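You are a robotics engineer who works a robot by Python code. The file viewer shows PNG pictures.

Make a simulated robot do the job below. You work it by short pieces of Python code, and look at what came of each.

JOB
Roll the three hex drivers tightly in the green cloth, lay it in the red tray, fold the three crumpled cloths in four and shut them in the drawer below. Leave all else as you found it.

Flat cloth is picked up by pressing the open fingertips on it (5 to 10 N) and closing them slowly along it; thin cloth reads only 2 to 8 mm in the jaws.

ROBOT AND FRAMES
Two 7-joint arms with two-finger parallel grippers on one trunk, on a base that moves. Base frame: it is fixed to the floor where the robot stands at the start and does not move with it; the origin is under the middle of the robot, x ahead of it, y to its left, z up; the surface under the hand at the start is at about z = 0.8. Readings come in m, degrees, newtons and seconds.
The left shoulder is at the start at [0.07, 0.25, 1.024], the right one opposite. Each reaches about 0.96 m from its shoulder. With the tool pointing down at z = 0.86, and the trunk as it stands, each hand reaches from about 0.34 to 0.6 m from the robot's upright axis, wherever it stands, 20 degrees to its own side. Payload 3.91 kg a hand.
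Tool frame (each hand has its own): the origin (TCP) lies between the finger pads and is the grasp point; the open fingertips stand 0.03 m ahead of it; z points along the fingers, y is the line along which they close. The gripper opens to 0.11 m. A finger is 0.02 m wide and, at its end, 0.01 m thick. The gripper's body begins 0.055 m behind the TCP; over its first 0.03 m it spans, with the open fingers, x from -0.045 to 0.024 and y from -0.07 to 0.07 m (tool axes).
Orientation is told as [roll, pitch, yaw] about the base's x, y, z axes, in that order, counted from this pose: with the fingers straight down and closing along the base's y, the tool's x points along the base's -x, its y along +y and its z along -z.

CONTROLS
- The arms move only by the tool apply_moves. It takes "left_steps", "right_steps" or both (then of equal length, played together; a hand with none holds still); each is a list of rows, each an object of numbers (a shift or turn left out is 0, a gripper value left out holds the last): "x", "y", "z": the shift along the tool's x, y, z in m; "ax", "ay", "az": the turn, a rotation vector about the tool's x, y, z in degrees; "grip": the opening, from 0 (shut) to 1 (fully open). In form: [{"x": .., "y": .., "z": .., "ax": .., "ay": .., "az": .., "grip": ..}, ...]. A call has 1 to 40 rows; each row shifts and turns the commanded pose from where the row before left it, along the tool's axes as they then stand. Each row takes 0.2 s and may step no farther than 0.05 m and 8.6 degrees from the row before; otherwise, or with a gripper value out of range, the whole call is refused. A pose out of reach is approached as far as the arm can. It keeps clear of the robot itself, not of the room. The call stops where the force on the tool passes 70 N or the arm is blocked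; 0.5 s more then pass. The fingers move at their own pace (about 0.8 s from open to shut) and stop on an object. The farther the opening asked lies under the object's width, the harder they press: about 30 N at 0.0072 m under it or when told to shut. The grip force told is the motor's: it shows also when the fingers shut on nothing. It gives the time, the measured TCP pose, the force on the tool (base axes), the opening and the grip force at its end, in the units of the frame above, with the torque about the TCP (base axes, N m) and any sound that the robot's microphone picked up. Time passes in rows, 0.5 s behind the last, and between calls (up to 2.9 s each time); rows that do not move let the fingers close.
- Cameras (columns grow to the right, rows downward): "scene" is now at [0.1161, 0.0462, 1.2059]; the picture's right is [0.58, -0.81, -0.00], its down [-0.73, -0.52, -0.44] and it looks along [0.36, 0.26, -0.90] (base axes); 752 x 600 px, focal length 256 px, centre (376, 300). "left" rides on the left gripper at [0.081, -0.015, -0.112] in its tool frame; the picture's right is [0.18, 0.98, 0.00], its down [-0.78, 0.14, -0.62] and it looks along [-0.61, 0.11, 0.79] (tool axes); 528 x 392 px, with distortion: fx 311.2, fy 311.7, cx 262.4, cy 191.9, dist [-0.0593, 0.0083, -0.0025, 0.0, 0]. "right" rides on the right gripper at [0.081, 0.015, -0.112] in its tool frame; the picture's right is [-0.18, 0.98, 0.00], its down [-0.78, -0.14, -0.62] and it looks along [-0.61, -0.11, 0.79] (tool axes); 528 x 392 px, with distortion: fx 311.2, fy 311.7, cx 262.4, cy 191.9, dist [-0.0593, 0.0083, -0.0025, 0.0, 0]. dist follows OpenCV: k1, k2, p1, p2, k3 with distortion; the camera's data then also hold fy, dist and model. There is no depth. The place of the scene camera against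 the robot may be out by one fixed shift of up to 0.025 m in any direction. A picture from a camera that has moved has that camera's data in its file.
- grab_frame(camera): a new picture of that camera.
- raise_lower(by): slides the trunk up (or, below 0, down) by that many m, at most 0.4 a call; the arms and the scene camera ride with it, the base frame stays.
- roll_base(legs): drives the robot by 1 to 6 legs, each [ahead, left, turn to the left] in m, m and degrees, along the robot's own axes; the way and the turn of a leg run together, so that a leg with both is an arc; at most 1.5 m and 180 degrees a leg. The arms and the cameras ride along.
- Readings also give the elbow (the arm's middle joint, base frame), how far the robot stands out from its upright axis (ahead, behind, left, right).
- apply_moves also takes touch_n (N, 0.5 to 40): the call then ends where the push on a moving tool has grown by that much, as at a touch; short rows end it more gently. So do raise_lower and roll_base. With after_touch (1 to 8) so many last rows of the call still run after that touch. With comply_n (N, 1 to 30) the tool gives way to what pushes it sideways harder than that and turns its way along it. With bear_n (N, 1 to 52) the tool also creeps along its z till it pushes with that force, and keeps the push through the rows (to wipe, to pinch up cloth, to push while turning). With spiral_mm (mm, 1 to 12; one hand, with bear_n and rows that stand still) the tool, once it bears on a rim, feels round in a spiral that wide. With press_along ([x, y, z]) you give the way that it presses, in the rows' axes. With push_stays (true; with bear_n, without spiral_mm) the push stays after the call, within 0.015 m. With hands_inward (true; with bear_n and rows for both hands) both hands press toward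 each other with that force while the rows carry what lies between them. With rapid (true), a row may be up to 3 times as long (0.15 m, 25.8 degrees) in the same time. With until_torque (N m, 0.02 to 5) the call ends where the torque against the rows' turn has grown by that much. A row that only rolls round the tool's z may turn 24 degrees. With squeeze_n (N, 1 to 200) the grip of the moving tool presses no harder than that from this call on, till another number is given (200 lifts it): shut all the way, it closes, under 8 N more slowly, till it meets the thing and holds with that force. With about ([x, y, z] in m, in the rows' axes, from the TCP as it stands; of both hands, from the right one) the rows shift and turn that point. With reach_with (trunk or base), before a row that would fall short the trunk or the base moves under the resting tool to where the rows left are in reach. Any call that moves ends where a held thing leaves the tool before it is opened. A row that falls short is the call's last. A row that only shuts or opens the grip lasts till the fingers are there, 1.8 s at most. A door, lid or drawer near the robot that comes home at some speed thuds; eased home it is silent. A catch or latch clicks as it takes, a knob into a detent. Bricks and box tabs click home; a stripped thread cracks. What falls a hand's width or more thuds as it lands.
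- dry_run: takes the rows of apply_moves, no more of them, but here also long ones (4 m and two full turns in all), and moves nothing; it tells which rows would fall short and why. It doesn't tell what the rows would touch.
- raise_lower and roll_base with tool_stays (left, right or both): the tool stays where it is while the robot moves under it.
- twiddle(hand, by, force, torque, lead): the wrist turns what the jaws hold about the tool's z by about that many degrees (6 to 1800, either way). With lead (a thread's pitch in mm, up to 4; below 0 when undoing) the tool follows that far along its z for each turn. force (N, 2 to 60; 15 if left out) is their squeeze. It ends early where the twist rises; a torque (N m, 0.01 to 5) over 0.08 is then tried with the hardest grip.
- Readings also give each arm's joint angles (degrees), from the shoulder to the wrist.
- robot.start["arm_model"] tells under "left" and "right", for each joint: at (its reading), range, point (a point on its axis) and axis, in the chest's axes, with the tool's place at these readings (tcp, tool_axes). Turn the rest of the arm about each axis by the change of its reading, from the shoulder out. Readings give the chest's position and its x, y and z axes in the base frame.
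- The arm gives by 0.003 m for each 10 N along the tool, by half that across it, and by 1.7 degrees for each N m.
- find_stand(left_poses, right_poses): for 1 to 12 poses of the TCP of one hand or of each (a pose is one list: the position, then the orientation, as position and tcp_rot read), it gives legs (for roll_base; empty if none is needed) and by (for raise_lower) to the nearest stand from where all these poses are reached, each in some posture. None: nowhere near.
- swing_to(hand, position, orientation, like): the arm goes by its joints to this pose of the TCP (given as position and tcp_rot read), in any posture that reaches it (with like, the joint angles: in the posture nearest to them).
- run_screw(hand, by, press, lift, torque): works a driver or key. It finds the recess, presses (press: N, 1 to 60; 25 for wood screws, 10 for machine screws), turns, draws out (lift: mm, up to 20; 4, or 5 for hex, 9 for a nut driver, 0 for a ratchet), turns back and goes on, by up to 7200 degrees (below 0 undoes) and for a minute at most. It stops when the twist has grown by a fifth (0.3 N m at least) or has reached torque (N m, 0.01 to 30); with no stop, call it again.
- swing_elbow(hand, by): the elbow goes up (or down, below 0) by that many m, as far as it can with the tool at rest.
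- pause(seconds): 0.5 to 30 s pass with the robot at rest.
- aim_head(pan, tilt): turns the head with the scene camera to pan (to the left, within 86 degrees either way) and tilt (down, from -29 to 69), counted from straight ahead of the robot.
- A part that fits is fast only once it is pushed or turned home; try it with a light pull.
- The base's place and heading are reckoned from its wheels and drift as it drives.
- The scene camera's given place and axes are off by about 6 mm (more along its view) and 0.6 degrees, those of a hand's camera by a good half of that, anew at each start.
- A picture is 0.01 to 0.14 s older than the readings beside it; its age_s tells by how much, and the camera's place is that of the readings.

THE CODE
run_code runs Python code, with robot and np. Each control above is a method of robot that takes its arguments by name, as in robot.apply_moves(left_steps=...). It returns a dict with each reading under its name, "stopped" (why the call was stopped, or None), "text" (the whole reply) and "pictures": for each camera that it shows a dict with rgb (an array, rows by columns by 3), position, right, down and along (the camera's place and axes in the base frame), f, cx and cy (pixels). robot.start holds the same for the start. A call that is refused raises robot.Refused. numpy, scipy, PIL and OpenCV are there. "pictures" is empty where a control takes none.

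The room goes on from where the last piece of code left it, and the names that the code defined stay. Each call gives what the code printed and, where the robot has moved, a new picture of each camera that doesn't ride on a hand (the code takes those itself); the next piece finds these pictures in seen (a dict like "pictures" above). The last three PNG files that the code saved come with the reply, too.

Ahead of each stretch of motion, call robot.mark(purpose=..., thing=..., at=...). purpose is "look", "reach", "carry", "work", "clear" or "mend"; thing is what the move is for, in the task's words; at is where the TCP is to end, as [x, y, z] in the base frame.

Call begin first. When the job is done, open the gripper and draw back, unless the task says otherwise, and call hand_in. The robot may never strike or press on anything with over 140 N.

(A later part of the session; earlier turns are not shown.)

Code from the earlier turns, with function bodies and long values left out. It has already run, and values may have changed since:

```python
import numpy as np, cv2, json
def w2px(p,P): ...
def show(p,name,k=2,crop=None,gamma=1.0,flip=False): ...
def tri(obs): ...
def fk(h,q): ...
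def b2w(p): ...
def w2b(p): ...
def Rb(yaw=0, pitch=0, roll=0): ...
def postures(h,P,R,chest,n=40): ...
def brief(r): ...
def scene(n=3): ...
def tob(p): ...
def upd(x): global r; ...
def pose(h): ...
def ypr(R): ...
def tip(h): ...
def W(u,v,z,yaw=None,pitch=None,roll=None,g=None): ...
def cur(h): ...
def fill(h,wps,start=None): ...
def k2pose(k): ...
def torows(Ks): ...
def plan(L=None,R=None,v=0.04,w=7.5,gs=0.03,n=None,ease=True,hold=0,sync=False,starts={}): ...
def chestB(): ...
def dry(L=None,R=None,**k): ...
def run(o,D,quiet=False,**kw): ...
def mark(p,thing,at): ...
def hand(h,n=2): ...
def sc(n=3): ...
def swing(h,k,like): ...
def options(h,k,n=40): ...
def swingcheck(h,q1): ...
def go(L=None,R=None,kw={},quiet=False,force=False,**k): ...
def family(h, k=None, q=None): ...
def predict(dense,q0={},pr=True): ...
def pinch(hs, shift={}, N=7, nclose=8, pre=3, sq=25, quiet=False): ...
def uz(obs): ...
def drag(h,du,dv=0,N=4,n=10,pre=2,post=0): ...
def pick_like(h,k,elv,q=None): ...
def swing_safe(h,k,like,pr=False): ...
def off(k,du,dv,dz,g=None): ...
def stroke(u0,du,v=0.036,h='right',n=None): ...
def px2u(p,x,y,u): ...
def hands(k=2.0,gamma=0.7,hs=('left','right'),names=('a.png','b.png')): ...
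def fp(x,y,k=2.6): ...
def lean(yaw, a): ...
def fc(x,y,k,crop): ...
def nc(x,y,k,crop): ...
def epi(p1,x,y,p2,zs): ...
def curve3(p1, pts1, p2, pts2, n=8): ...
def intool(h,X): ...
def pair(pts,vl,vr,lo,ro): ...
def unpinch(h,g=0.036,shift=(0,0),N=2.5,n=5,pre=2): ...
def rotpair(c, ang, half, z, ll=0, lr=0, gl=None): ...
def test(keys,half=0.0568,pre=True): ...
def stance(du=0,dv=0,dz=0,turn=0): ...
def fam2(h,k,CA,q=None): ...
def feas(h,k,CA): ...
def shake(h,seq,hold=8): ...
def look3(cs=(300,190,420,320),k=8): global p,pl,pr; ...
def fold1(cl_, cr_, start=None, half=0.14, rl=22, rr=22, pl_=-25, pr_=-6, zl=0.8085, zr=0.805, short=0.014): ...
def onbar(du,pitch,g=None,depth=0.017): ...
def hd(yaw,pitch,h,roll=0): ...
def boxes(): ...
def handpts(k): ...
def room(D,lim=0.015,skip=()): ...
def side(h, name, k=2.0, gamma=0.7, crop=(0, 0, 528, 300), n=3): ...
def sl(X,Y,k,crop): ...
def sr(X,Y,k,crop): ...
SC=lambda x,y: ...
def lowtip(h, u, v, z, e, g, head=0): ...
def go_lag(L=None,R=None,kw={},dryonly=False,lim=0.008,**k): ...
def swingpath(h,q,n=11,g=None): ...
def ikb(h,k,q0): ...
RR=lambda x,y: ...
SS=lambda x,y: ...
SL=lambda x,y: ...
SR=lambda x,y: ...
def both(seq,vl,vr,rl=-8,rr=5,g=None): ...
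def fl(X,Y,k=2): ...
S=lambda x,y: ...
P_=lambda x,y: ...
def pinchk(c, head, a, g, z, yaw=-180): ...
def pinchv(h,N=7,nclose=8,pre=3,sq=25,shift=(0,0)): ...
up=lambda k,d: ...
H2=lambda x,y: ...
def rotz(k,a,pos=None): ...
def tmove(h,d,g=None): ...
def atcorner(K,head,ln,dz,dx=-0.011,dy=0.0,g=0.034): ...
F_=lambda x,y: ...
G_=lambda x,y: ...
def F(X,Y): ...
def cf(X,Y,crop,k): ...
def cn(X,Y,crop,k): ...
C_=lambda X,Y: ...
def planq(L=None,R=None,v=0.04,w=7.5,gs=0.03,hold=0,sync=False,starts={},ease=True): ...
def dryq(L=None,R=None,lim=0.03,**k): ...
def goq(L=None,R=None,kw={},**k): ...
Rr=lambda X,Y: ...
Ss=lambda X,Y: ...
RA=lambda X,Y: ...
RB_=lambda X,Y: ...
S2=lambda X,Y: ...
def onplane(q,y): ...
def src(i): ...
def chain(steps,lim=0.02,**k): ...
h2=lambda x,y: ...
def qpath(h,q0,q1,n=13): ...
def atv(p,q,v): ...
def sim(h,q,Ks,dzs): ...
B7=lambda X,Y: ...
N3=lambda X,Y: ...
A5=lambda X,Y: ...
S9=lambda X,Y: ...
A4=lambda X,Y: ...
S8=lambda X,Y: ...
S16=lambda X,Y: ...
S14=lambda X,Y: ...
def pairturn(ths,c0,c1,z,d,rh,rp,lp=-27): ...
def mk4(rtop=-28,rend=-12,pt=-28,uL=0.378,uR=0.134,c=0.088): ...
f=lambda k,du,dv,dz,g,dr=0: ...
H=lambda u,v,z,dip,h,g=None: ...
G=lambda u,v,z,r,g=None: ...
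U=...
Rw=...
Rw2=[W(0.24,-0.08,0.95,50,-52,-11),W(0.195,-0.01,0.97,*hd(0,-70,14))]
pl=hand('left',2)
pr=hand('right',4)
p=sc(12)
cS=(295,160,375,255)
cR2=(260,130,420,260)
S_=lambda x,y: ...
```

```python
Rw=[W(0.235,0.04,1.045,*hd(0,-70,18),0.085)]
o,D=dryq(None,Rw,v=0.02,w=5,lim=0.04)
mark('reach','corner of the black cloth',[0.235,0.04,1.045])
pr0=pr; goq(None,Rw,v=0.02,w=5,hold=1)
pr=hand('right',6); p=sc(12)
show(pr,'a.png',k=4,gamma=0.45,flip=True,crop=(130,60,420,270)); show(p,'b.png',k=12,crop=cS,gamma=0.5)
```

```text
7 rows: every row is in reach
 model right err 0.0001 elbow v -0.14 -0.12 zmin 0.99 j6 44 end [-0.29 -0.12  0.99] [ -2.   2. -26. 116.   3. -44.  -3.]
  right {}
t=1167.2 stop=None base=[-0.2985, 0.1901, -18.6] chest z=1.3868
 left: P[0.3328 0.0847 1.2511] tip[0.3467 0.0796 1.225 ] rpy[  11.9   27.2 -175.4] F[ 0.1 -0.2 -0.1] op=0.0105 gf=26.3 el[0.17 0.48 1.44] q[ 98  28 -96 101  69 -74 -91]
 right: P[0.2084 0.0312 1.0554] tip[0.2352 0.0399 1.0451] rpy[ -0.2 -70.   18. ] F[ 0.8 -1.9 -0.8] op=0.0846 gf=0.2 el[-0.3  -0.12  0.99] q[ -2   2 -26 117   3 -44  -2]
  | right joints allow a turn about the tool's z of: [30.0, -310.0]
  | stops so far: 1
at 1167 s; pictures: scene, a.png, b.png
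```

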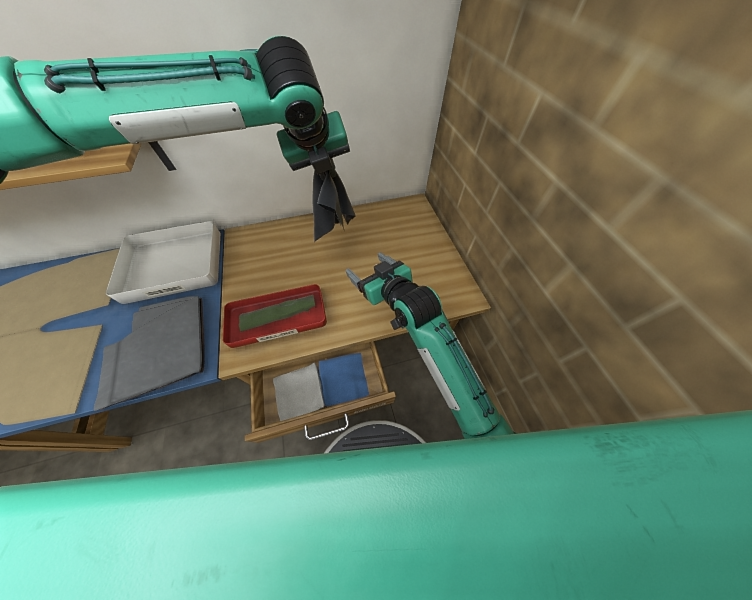

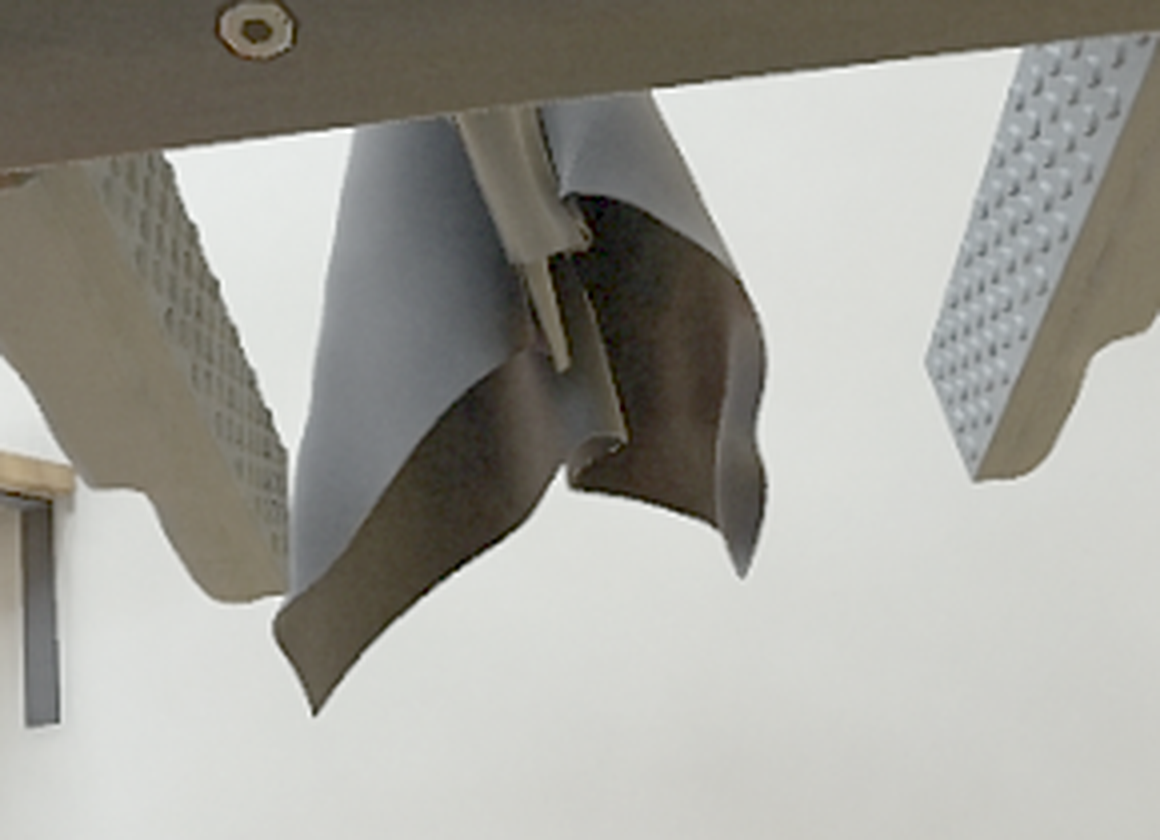

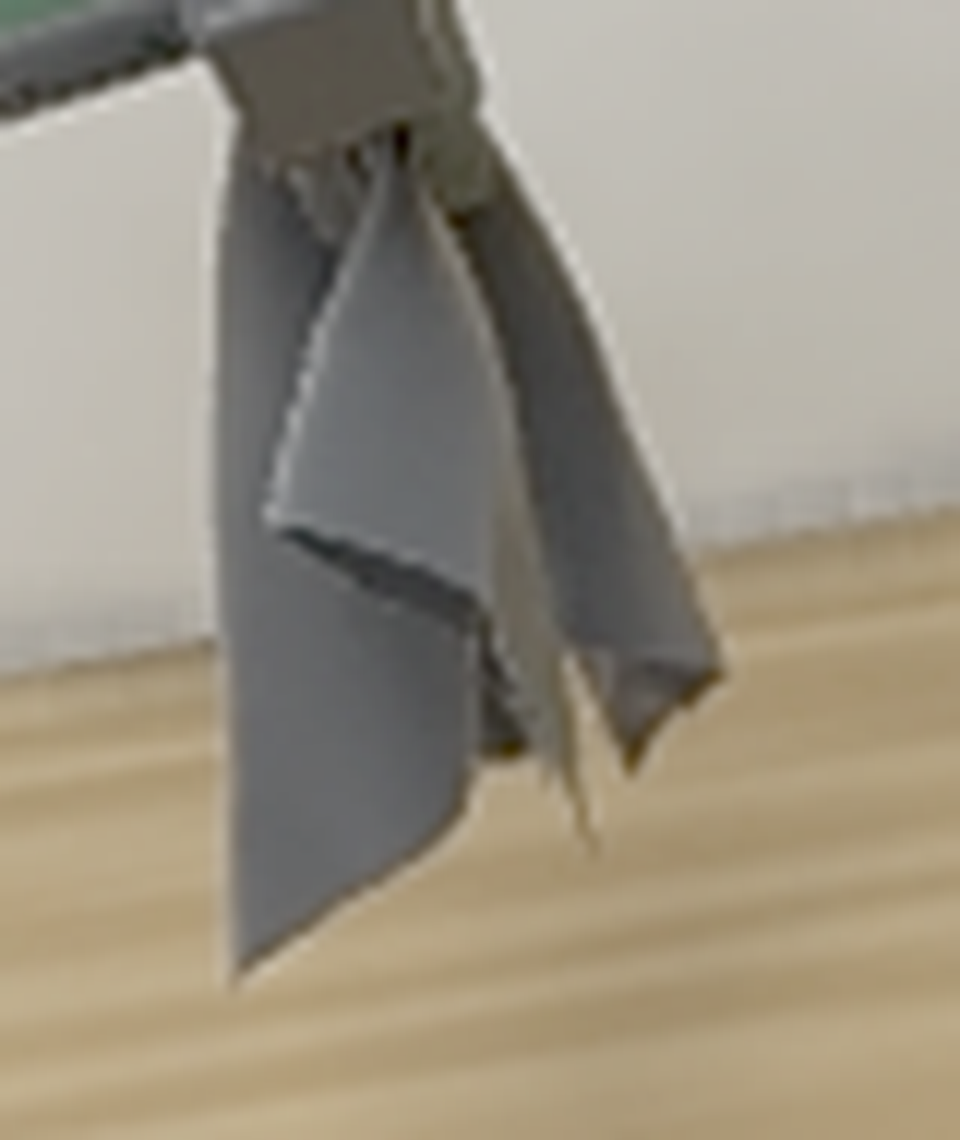

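```python
cA=(130,60,420,270); A_=lambda x,y: cf(x,y,cA,4); B_=lambda x,y: cf(x,y,cR2,7); S_=lambda x,y: cn(x,y,cS,12)
print('A',tri([(pr,*A_(315,716)),(pr0,*B_(264,770))]), tri([(pr,*A_(315,716)),(p,*S_(235,985))]))
print('A apex',tri([(pr,*A_(276,622)),(pr0,*B_(203,622))]), tri([(pr,*A_(276,622)),(p,*S_(235,985))]))
print('C',tri([(pr,*A_(742,579)),(pr0,*B_(888,588))]), tri([(pr,*A_(742,579)),(p,*S_(632,778))]))
print('outer low',tri([(pr,*A_(562,372)),(p,*S_(597,855))]),tri([(pr,*A_(562,372)),(p,*S_(552,790))]))
KA=tri([(pr,*A_(315,716)),(pr0,*B_(264,770))])[0]; print('A in scene crop',((w2px(p,KA)-np.array(cS[:2])+0.5)*12).round(),'left cam',(w2px(pl,KA)*2).round())
KC=tri([(pr,*A_(742,579)),(pr0,*B_(888,588))])[0]; print('C in scene crop',((w2px(p,KC)-np.array(cS[:2])+0.5)*12).round(),'left cam',(w2px(pl,KC)*2).round())
print('A far edge'); print(curve3(pr,[A_(315,716),A_(370,645),A_(440,585),A_(525,520)],pr0,[B_(264,770),B_(330,715),B_(430,635),B_(548,560)],5).round(3))
print('A near edge'); print(curve3(pr,[A_(276,622),A_(340,560),A_(400,465),A_(460,398)],p,[S_(235,985),S_(330,915),S_(420,850),S_(465,795),S_(475,740)],5).round(3))
print('C edge'); print(curve3(pr,[A_(742,579),A_(720,520),A_(718,430),A_(728,330),A_(740,285)],pr0,[B_(888,588),B_(865,530),B_(860,420),B_(880,280),B_(880,130)],5).round(3))
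```

```text
A (array([0.36002496, 0.1541108 , 1.0273139 ]), [array([-0.8,  0.3]), array([ 0.7, -0.2])]) (array([0.35788396, 0.15033686, 1.02839478]), [array([-3.2,  2. ]), array([-0.8,  0.9])])
A apex (array([0.34272637, 0.15309831, 1.04892765]), [array([-0.4,  0.2]), array([ 0.4, -0.1])]) (array([0.33761653, 0.14843882, 1.04899309]), [array([-2.1,  1.3]), array([-0.6,  0.6])])
C (array([0.38394458, 0.05012744, 1.04207107]), [array([-0.3,  0.3]), array([ 0.3, -0.2])]) (array([0.38624433, 0.048388  , 1.04276968]), [array([-2.3,  1.2]), array([-0.8,  0.4])])
outer low (array([0.31745609, 0.06720789, 1.08534871]), [array([-2.6,  1.4]), array([-0.8,  0.5])]) (array([0.33465121, 0.07235804, 1.09003079]), [array([-1.9,  1. ]), array([-0.6,  0.4])])
A in scene crop [209. 996.] left cam [296. 226.]
C in scene crop [618. 794.] left cam [499. 210.]
A far edge
[[0.36  0.154 1.027 1.236]
 [0.381 0.152 1.04  0.049]
 [0.387 0.139 1.051 0.061]
 [0.395 0.124 1.06  0.034]
 [0.4   0.113 1.068 6.433]]
A near edge
[[0.338 0.148 1.049 1.793]
 [0.337 0.136 1.057 0.031]
 [0.335 0.123 1.068 0.004]
 [0.332 0.111 1.078 0.042]
 [0.331 0.097 1.088 0.069]]
C edge
[[0.384 0.05  1.042 0.702]
 [0.392 0.054 1.061 0.074]
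 [0.388 0.05  1.079 0.036]
 [0.388 0.045 1.098 0.088]
 [0.353 0.033 1.105 0.018]]
at 1167 s; pictures: none, as the robot has not moved
```

```python
k=cur('left'); dl=np.array([-0.005,-0.07,0.10]); Lw=[W(*(k[:3]+dl),*k[3:6])]
K=KA+dl
for ln,hdg in ((-120,4),):
    Rw=[atcorner(K,hdg,ln,-0.055,g=0.036)]
    print(np.round(Rw[0],3))
    chain([('pre',Lw,Rw),('grip',[Lw[0]],[atcorner(K,hdg,ln,0.019,g=0.03)])],v=0.02,w=5,lim=0.05)
    o,D=dryq(Lw,Rw,v=0.014,w=6)
```

```text
[   0.302    0.08     1.109   -2.002 -120.061    3.463    0.036]
== pre 12
 model left err 0.0002 elbow v 0.41 0.48 zmin 1.43 j6 81 end [0.18 0.41 1.49] [105.  18. -90.  90.  78. -81. -94.]
 model right err 0.0002 elbow v -0.12 0.01 zmin 0.99 j6 44 end [-0.25  0.01  1.01] [  0. -18. -18.  85. -10.  29.  -8.]
  shelf distance 0.395
  left {}
  right {}
  hands apart 0.192 6
== grip 6
 model left err 0.0 elbow v 0.41 0.41 zmin 1.49 j6 81 end [0.18 0.41 1.49] [105.  18. -90.  90.  78. -81. -94.]
 model right err 0.0002 elbow v 0.01 0.02 zmin 1.01 j6 29 end [-0.19  0.02  1.02] [ 10. -21. -15.  79. -10.  26.  -8.]
  shelf distance 0.435
  left {}
  right {}
  hands apart 0.172 6
11 rows: every row is in reach
 model left err 0.0002 elbow v 0.41 0.48 zmin 1.43 j6 81 end [0.18 0.41 1.49] [105.  18. -90.  90.  78. -81. -94.]
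 model right err 0.0 elbow v -0.12 0.01 zmin 0.99 j6 44 end [-0.25  0.01  1.01] [  0. -18. -18.  85. -11.  29.  -8.]
  shelf distance 0.395
  left {}
  right {}
  hands apart 0.192 5
at 1167 s; pictures: scene
```

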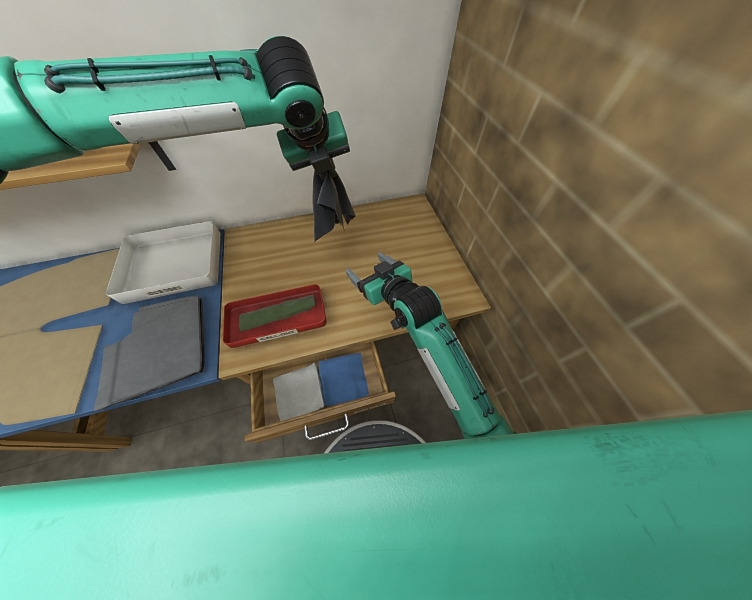

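```python
Rw=[atcorner(K,1,-120,-0.055,g=0.038)]
mark('reach','corner of the black cloth',Rw[0][:3])
goq(Lw,Rw,v=0.014,w=6,hold=7)
pr=hand('right',1); pr=hand('right',4); p=sc(8); cA=(170,40,370,260)
show(pr,'a.png',k=5,gamma=0.45,flip=True,crop=cA); cS=(320,110,410,220); show(p,'b.png',k=10,crop=cS,gamma=0.5)
print('pred',((np.array([cA[2],cA[3]])-w2px(pr,K)-0.5)*5).round())
```

```text
t=1172.3 stop=None base=[-0.2985, 0.1901, -18.6] chest z=1.3868
 left: P[0.3281 0.0144 1.3505] tip[0.342  0.0094 1.3244] rpy[  11.8   27.3 -175.4] F[ 0.2 -0.2 -0.5] op=0.0105 gf=26.4 el[0.18 0.41 1.48] q[105  18 -90  91  77 -81 -93]
 right: P[0.2754 0.0828 1.0947] tip[0.3015 0.0834 1.1096] rpy[ 179.8  -60.3 -178.6] F[-0.2 -2.1 -1.4] op=0.0372 gf=0.1 el[-0.19 -0.14  1.  ] q[  15    3  -49   86 -118  -44  121]
  | left joints allow a turn about the tool's z of: [80.0, -290.0]
  | right joints allow a turn about the tool's z of: [50.0, -120.0]
  | stops so far: 1
pred [562. 849.]
at 1173 s; pictures: scene, a.png, b.png
```

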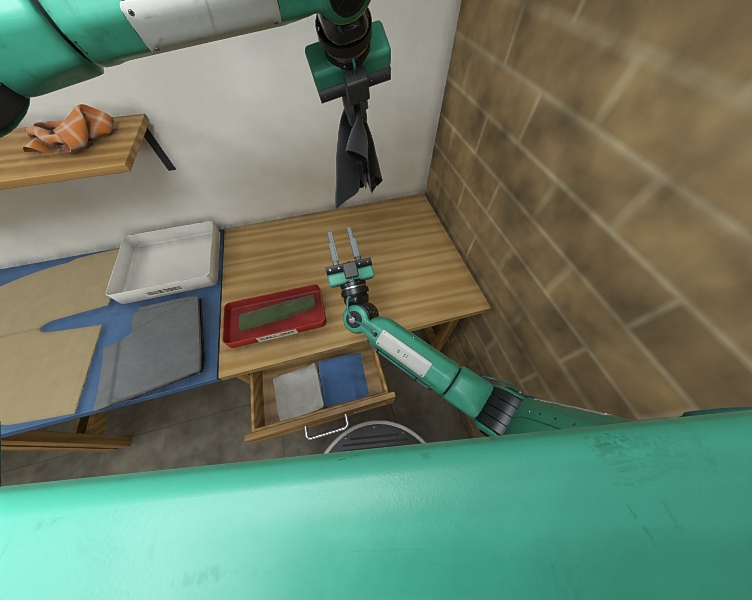

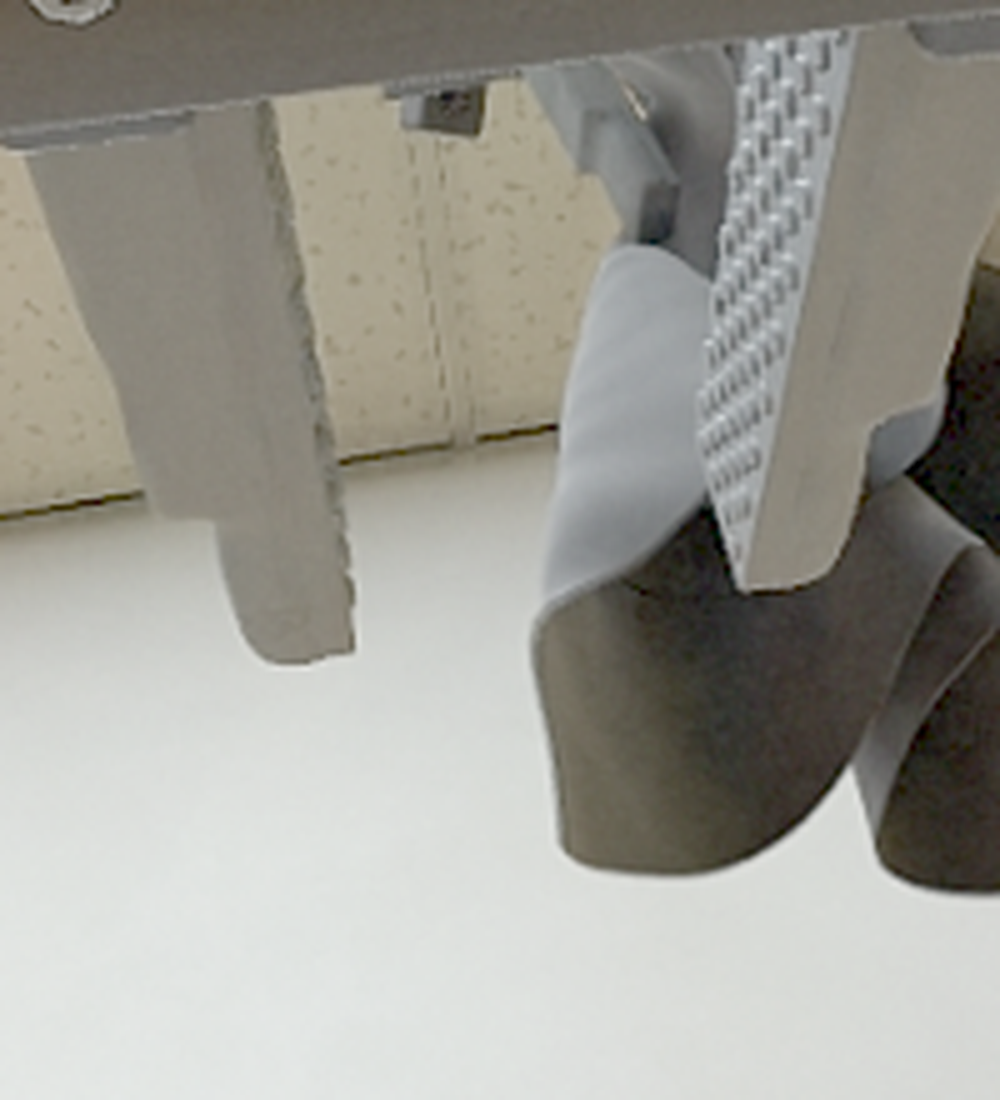

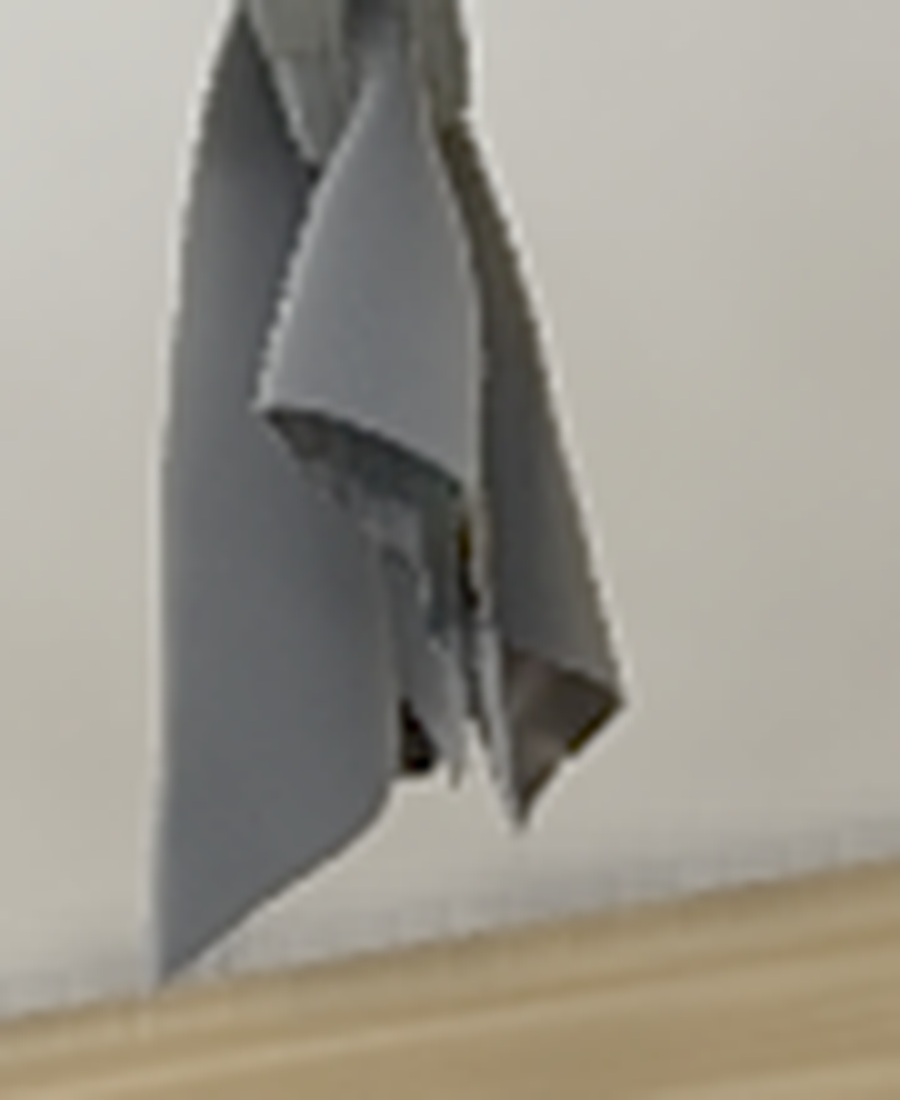

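```python
print(intool('right',K).round(4))
R1=[atcorner(K+[0,-0.001,0],1,-120,-0.01,g=0.03),atcorner(K+[0,-0.001,0],1,-120,0.019,g=0.026)]
mark('reach','corner of the black cloth',R1[-1][:3])
goq(None,R1,v=0.011,hold=1)
pr=hand('right',3); show(pr,'a.png',k=5,gamma=0.45,flip=True,crop=cA); p=sc(6); show(p,'b.png',k=10,crop=(315,140,405,250),gamma=0.5)
```

```text
[ 0.0111 -0.0004  0.0553]
t=1175.0 stop=None base=[-0.2985, 0.1901, -18.6] chest z=1.3868
 left: P[0.3281 0.0146 1.3505] tip[0.342  0.0096 1.3244] rpy[  11.8   27.3 -175.4] F[ 0.3 -0.5 -0.7] op=0.0105 gf=26.5 el[0.18 0.41 1.49] q[105  18 -90  91  77 -81 -93]
 right: P[0.3405 0.0831 1.1312] tip[0.3664 0.0834 1.1463] rpy[ 179.2  -59.7 -178.5] F[-0.4 -2.3 -1.3] op=0.0273 gf=0.0 el[-0.13 -0.13  1.02] q[  23    0  -47   79 -116  -42  121]
  | right joints allow a turn about the tool's z of: [50.0, -90.0]
  | stops so far: 1
at 1175 s; pictures: scene, a.png, b.png
```

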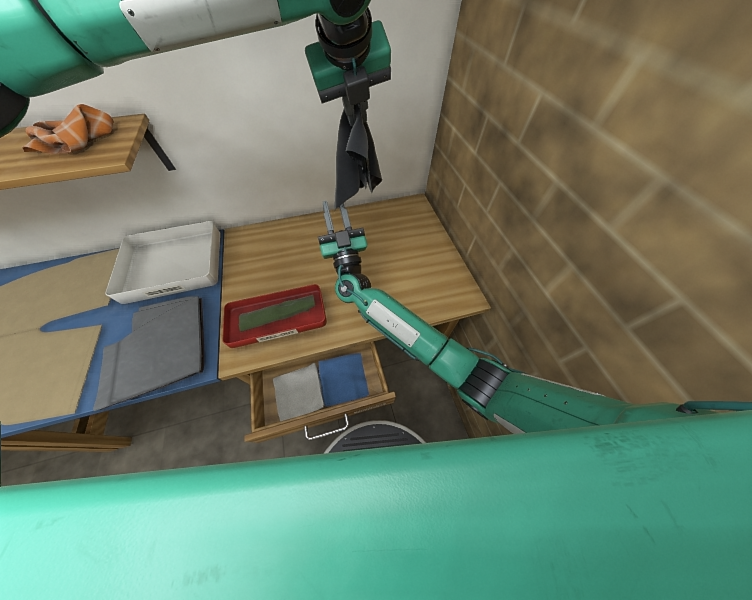

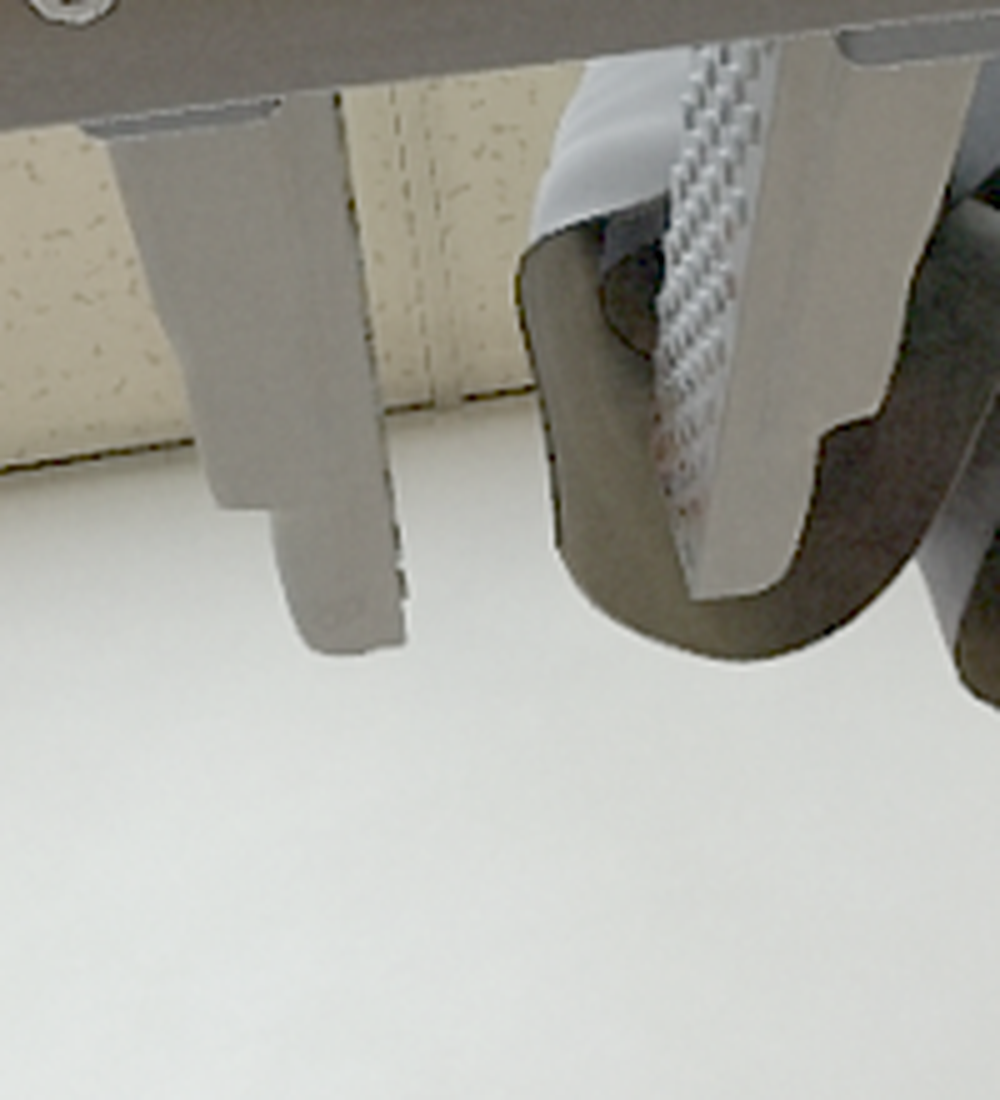

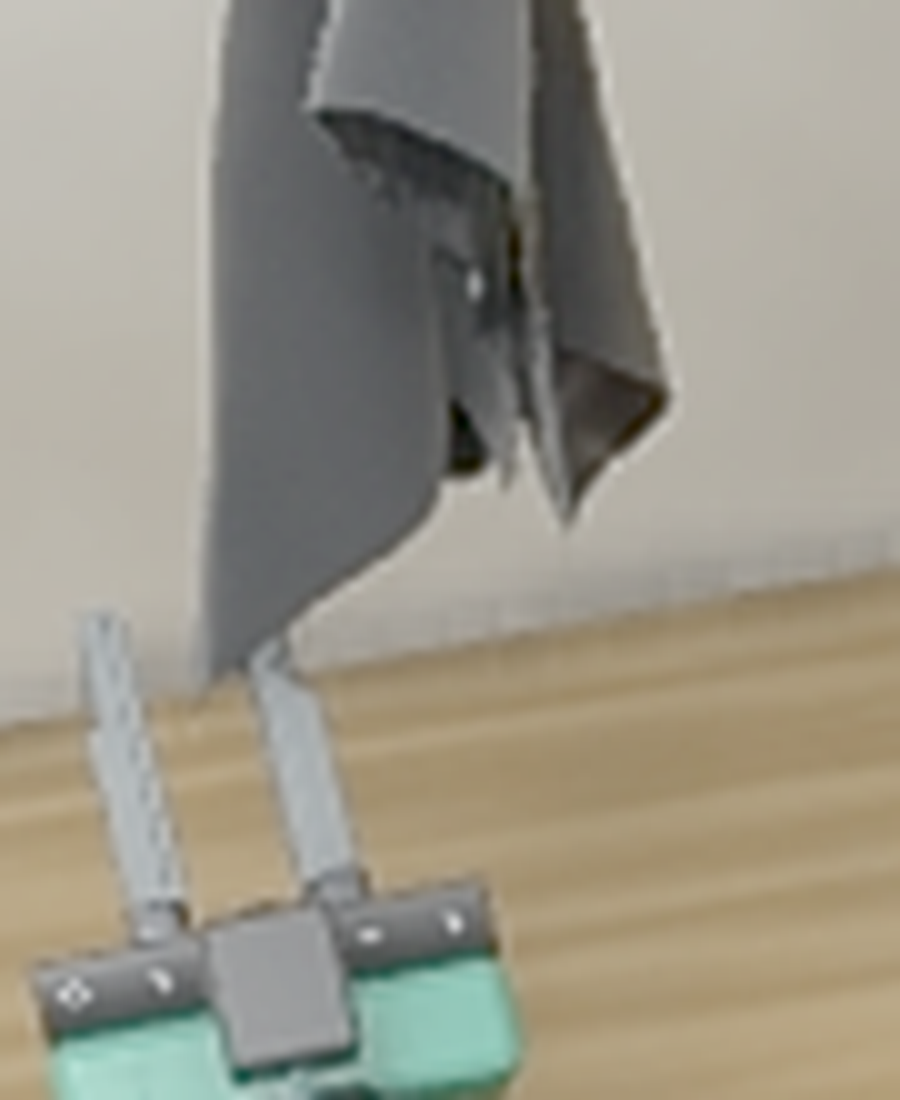

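```python
print('pred now',((np.array([cA[2],cA[3]])-w2px(pr,K)-0.5)*5).round(), intool('right',K).round(4))
X,res=tri([(pr,*cf(558,550,cA,5)),(p,*cn(212,685,(315,140),10))]); print(X,res,intool('right',X).round(4))
P,R_=pose('right')
for y in (-0.0137,0.0137):
    for x in (-0.01,0.01): print(x,y,((w2px(p,P+R_@np.array([x,y,0.03]))-np.array([315,140])+0.5)*10).round())
print(((w2px(p,K)-np.array([315,140])+0.5)*10).round())
```

```text
pred now [558. 558.] [ 0.0107  0.0008 -0.0194]
[0.35533502 0.07869718 1.13007086] [array([-10.3,   2.8]), array([-2. ,  0.1])] [ 0.0084 -0.0046 -0.0178]
-0.01 -0.0137 [211. 578.]
0.01 -0.0137 [211. 613.]
-0.01 0.0137 [ 98. 598.]
0.01 0.0137 [102. 633.]
[173. 701.]
at 1175 s; pictures: none, as the robot has not moved
```

```python
go(None,[tmove('right',(0.001,0,0),0.0)],gs=0.009,hold=3,kw=dict(squeeze_n=200))
pr=hand('right',3); show(pr,'a.png',k=5,gamma=0.45,flip=True,crop=cA)
Lh=[W(0.40,0.07,1.32,-170,-33,-10,0),W(0.43,0.14,1.25,-140,-45,-12,0),W(0.41,0.185,1.16,-95,-56,-28,0),W(0.385,0.19,1.10,-65,-56,-45,0.03),W(0.30,0.21,1.0,*hd(0,-68,-62),0.06)]
Rh=[W(0.345,0.06,1.15,*hd(0,-100,2)),W(0.335,0.04,1.17,*hd(-15,-78,2)),W(0.33,0.03,1.195,*hd(-45,-66,2)),W(0.33,0.03,1.215,*hd(-72,-61,2)),W(0.335,0.035,1.225,*hd(-90,-58,2))]
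o,D=dryq(Lh,Rh,v=0.02,w=6.5,sync=True,gs=0.012,lim=0.04)
print(np.c_[np.linalg.norm(D['left'][:,:3]-D['right'][:,:3],axis=1),D['left'][:,6]].round(3).T)
```

```text
t=1177.8 stop=None base=[-0.2985, 0.1901, -18.6] chest z=1.3868
 left: P[0.3281 0.0145 1.3505] tip[0.342  0.0095 1.3244] rpy[  11.8   27.3 -175.4] F[ 0.3 -0.5 -0.5] op=0.0105 gf=26.1 el[0.18 0.41 1.49] q[105  18 -90  91  77 -81 -93]
 right: P[0.3411 0.083  1.1302] tip[0.367  0.0833 1.1453] rpy[ 179.5  -59.7 -178.8] F[-0.3 -2.  -1. ] op=0.0018 gf=30.0 el[-0.13 -0.13  1.02] q[  23    0  -47   79 -116  -42  121]
  | right joints allow a turn about the tool's z of: [50.0, -90.0]
  | stops so far: 1
30 rows: every row is in reach
 model left err 0.0001 elbow v 0.41 0.67 zmin 1.25 j6 81 end [0.03 0.67 1.26] [ 55.  59. -92. 103.  54.   5.   8.]
 model right err 0.0002 elbow v -0.13 0.01 zmin 1.0 j6 84 end [-0.1   0.01  1.06] [ 26. -22. -19. 111. -18. -84.  91.]
  shelf distance 0.302
  left {}
  right {}
  hands apart 0.089 11
[[0.195 0.191 0.185 0.18  0.178 0.179 0.177 0.171 0.166 0.162 0.16  0.159
  0.16  0.163 0.166 0.17  0.174 0.177 0.18  0.184 0.188 0.194 0.2   0.208
  0.216 0.227 0.238 0.252 0.267 0.28  0.287]
 [0.    0.    0.    0.    0.    0.    0.    0.    0.    0.    0.    0.
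  0.    0.    0.    0.    0.    0.    0.001 0.005 0.012 0.019 0.027 0.032
  0.037 0.042 0.046 0.051 0.055 0.058 0.06 ]]
at 1178 s; pictures: scene, a.png
```

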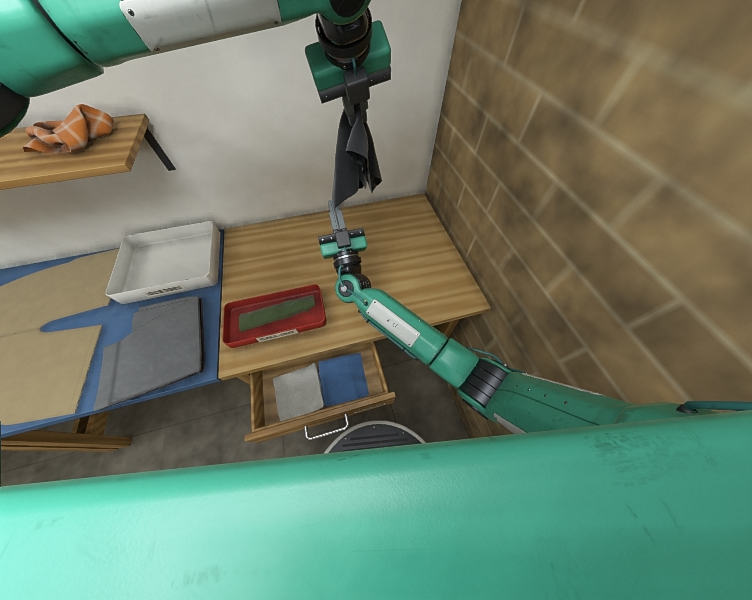

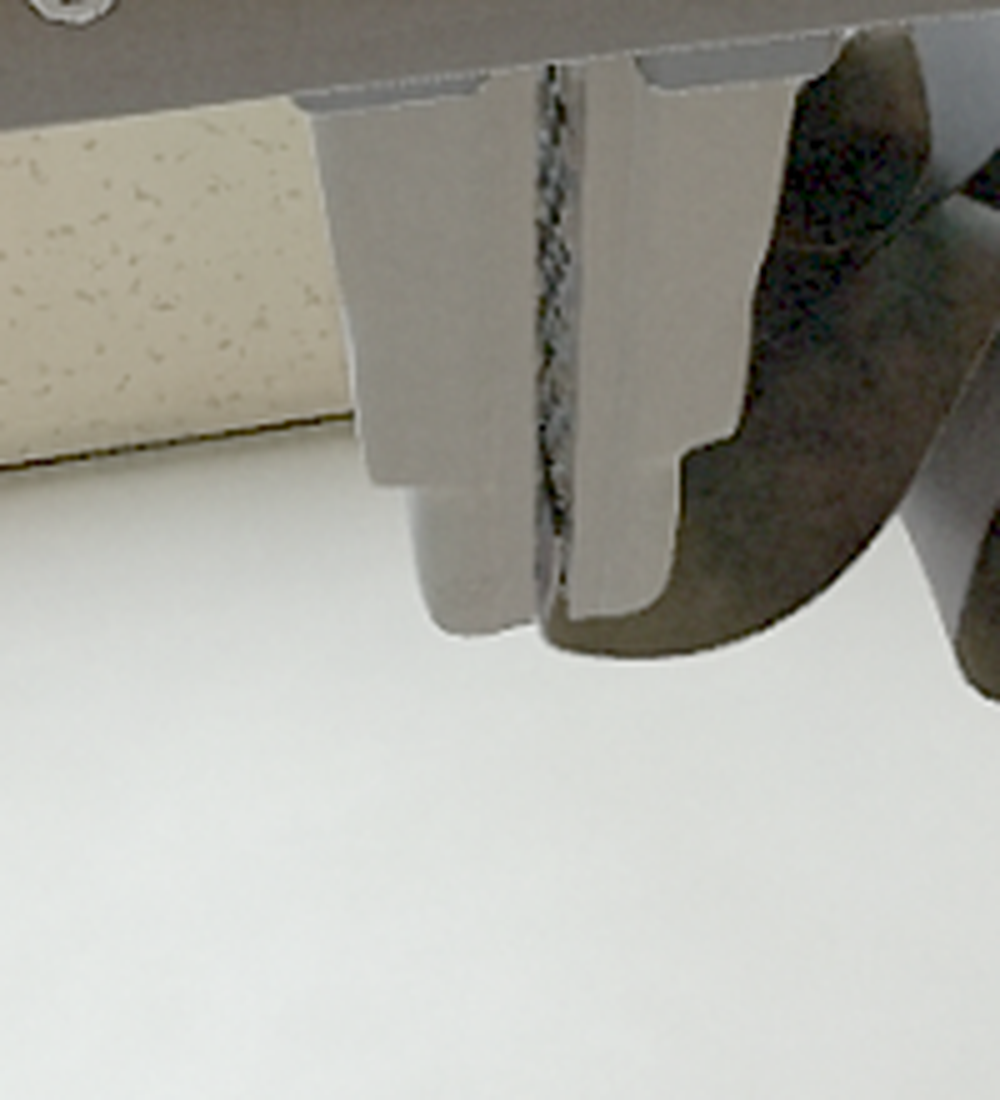

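```python
Lh=[W(0.40,0.07,1.32,-170,-33,-10,0),W(0.43,0.14,1.25,-140,-45,-12,0),W(0.41,0.185,1.16,-95,-56,-28,0),W(0.385,0.19,1.10,-65,-56,-42,0.03),W(0.265,0.185,1.01,*hd(0,-66,-52),0.07)]
o,D=dryq(Lh,Rh,v=0.02,w=6.5,sync=True,gs=0.012,lim=0.04)
mark('mend','black cloth: hang it by the corner',[0.335,0.035,1.225])
goq(Lh,Rh,v=0.02,w=6.5,sync=True,gs=0.012,hold=7)
pl=hand('left',1); pr=hand('right',1); p=sc(4)
show(pl,'a.png',k=2,gamma=0.55,flip=True); show(p,'b.png',k=6,crop=(270,130,440,320),gamma=0.55); show(pr,'c.png',k=2,gamma=0.6)
```

```text
31 rows: every row is in reach
 model left err 0.0001 elbow v 0.41 0.66 zmin 1.15 j6 81 end [-0.05  0.66  1.15] [ 21.  52. -52. 114.  24. -20.  25.]
 model right err 0.0002 elbow v -0.13 0.01 zmin 1.0 j6 84 end [-0.1   0.01  1.06] [ 26. -22. -19. 111. -18. -84.  91.]
  shelf distance 0.313
  left {}
  right {}
  hands apart 0.089 12
t=1186.3 stop=None base=[-0.2985, 0.1901, -18.6] chest z=1.3869
 left: P[0.2486 0.2067 1.0221] tip[0.2654 0.185  1.0099] rpy[ -0.2 -66.  -52. ] F[ 0.  -0.1 -0.3] op=0.0705 gf=0.1 el[-0.05  0.66  1.15] q[ 21  51 -52 114  25 -21  24]
 right: P[0.309  0.0338 1.2411] tip[0.3344 0.0347 1.2252] rpy[ 57.9  -0.2 -88. ] F[ 0.9 -1.6 -0.8] op=0.0018 gf=30.0 el[-0.07 -0.08  1.06] q[ 31 -10 -28 111 -10 -87 104]
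  | left joints allow a turn about the tool's z of: [310.0, -230.0]
  | right joints allow a turn about the tool's z of: [0.0, -360.0]
  | stops so far: 1
at 1187 s; pictures: scene, a.png, b.png, c.png
```

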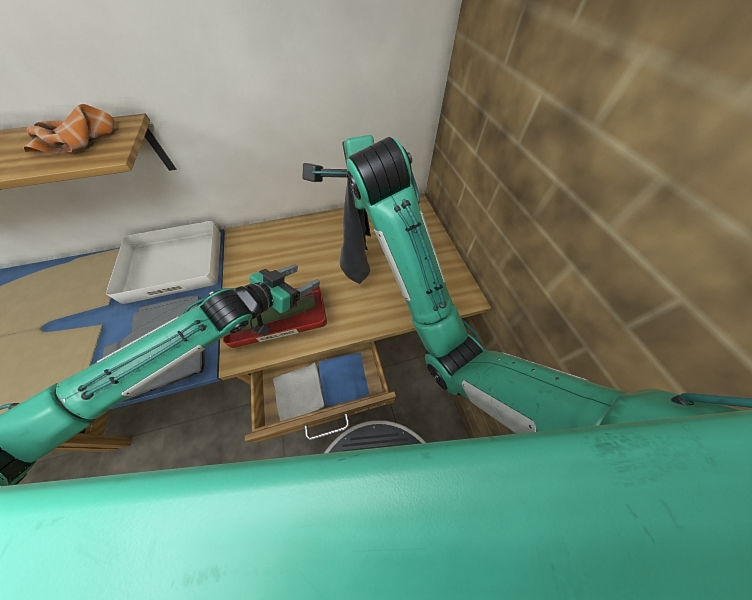

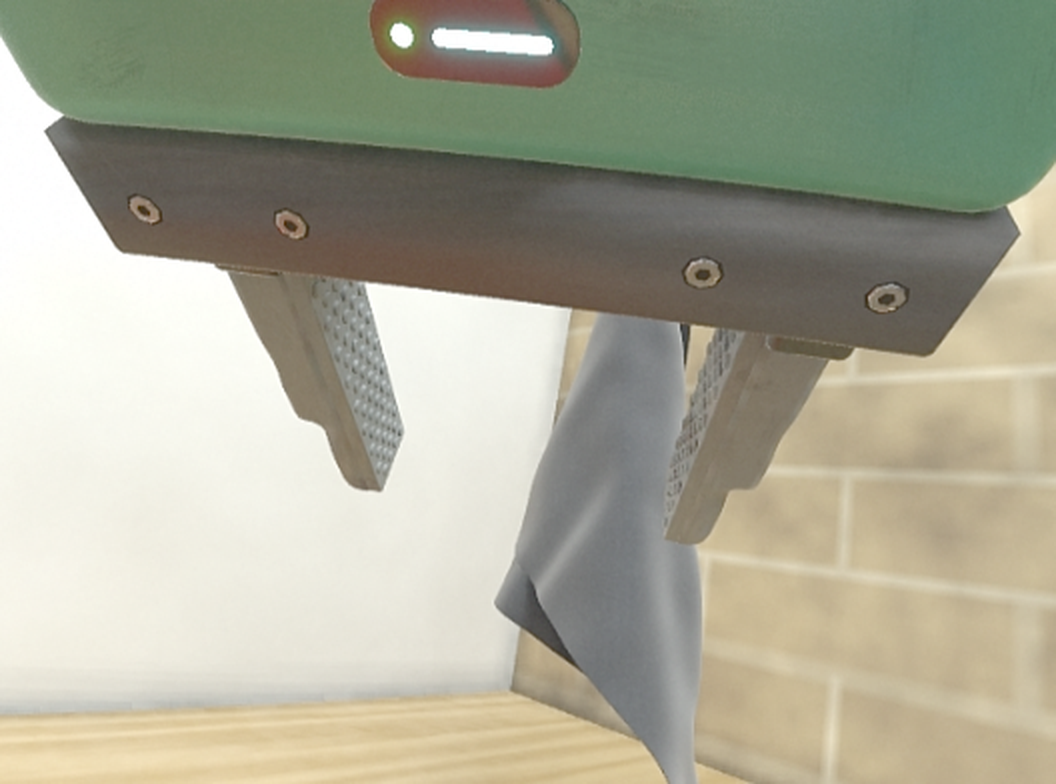

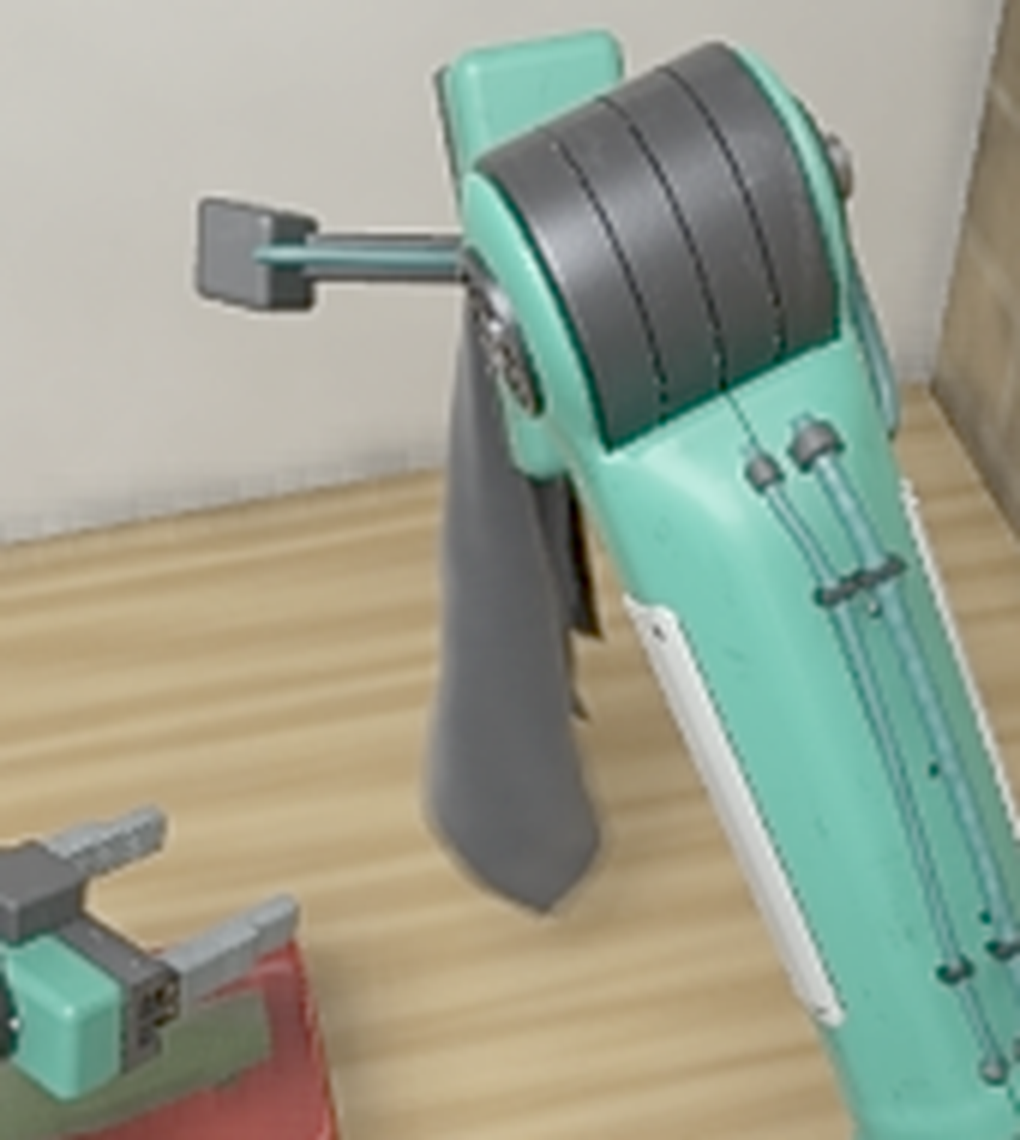

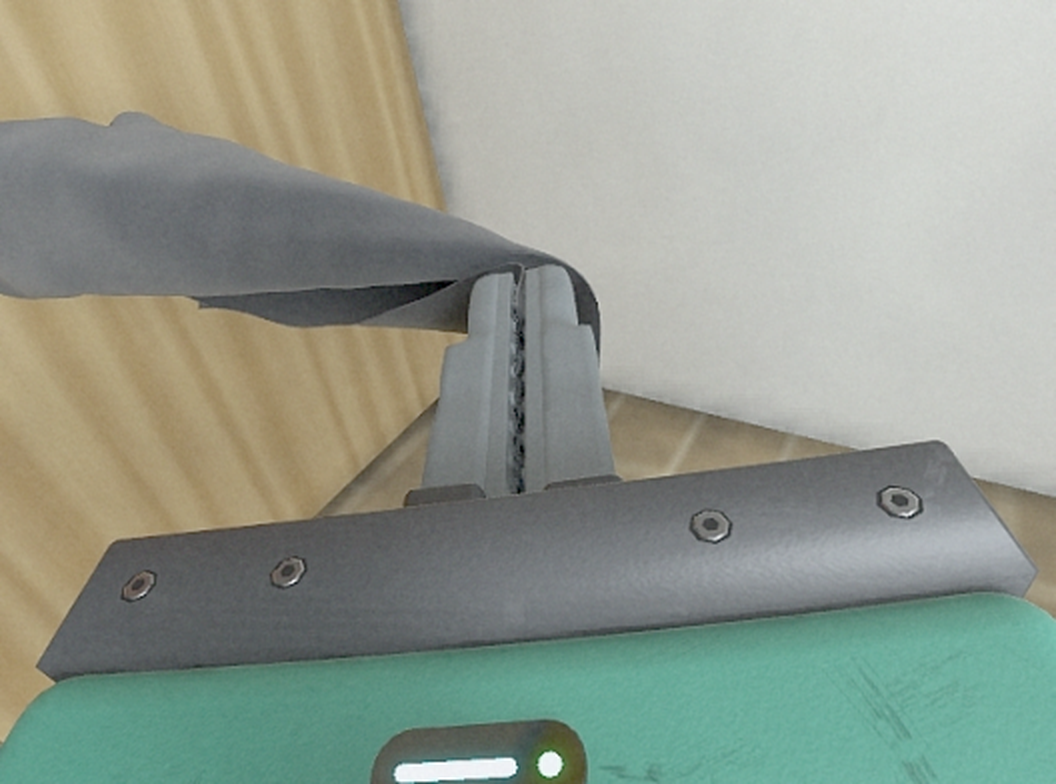

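```python
pl=hand('left',3); pr=hand('right',3); p=sc(12); cS=(325,185,390,290)
show(p,'b.png',k=12,crop=cS,gamma=0.5); show(pr,'a.png',k=4,gamma=0.5,crop=(0,30,320,210)); show(pl,'c.png',k=4,gamma=0.5,flip=True,crop=(140,0,320,250))
S_=lambda x,y: cn(x,y,(270,130),6)
for s in [(600,640),(587,720)]: print(s,tri([(pr,*h2(199,308)),(p,*S_(*s))]), tri([(pl,*F(496,605)),(p,*S_(*s))]))
```

```text
(600, 640) (array([ 0.34089721, -0.00578086,  1.02558119]), [array([0.8, 0.7]), array([-0.3,  0.2])]) (array([ 0.44385917, -0.01853918,  0.94493091]), [array([-11.1,  -9.7]), array([-4.2, -4.1])])
(587, 720) (array([ 0.35702961, -0.01350158,  0.9682868 ]), [array([-12.1,  -8.1]), array([ 3.3, -3.5])]) (array([0.40125262, 0.00983689, 0.94437191]), [array([-20.9, -16.9]), array([-7.2, -6.6])])
at 1189 s; pictures: b.png, a.png, c.png
```

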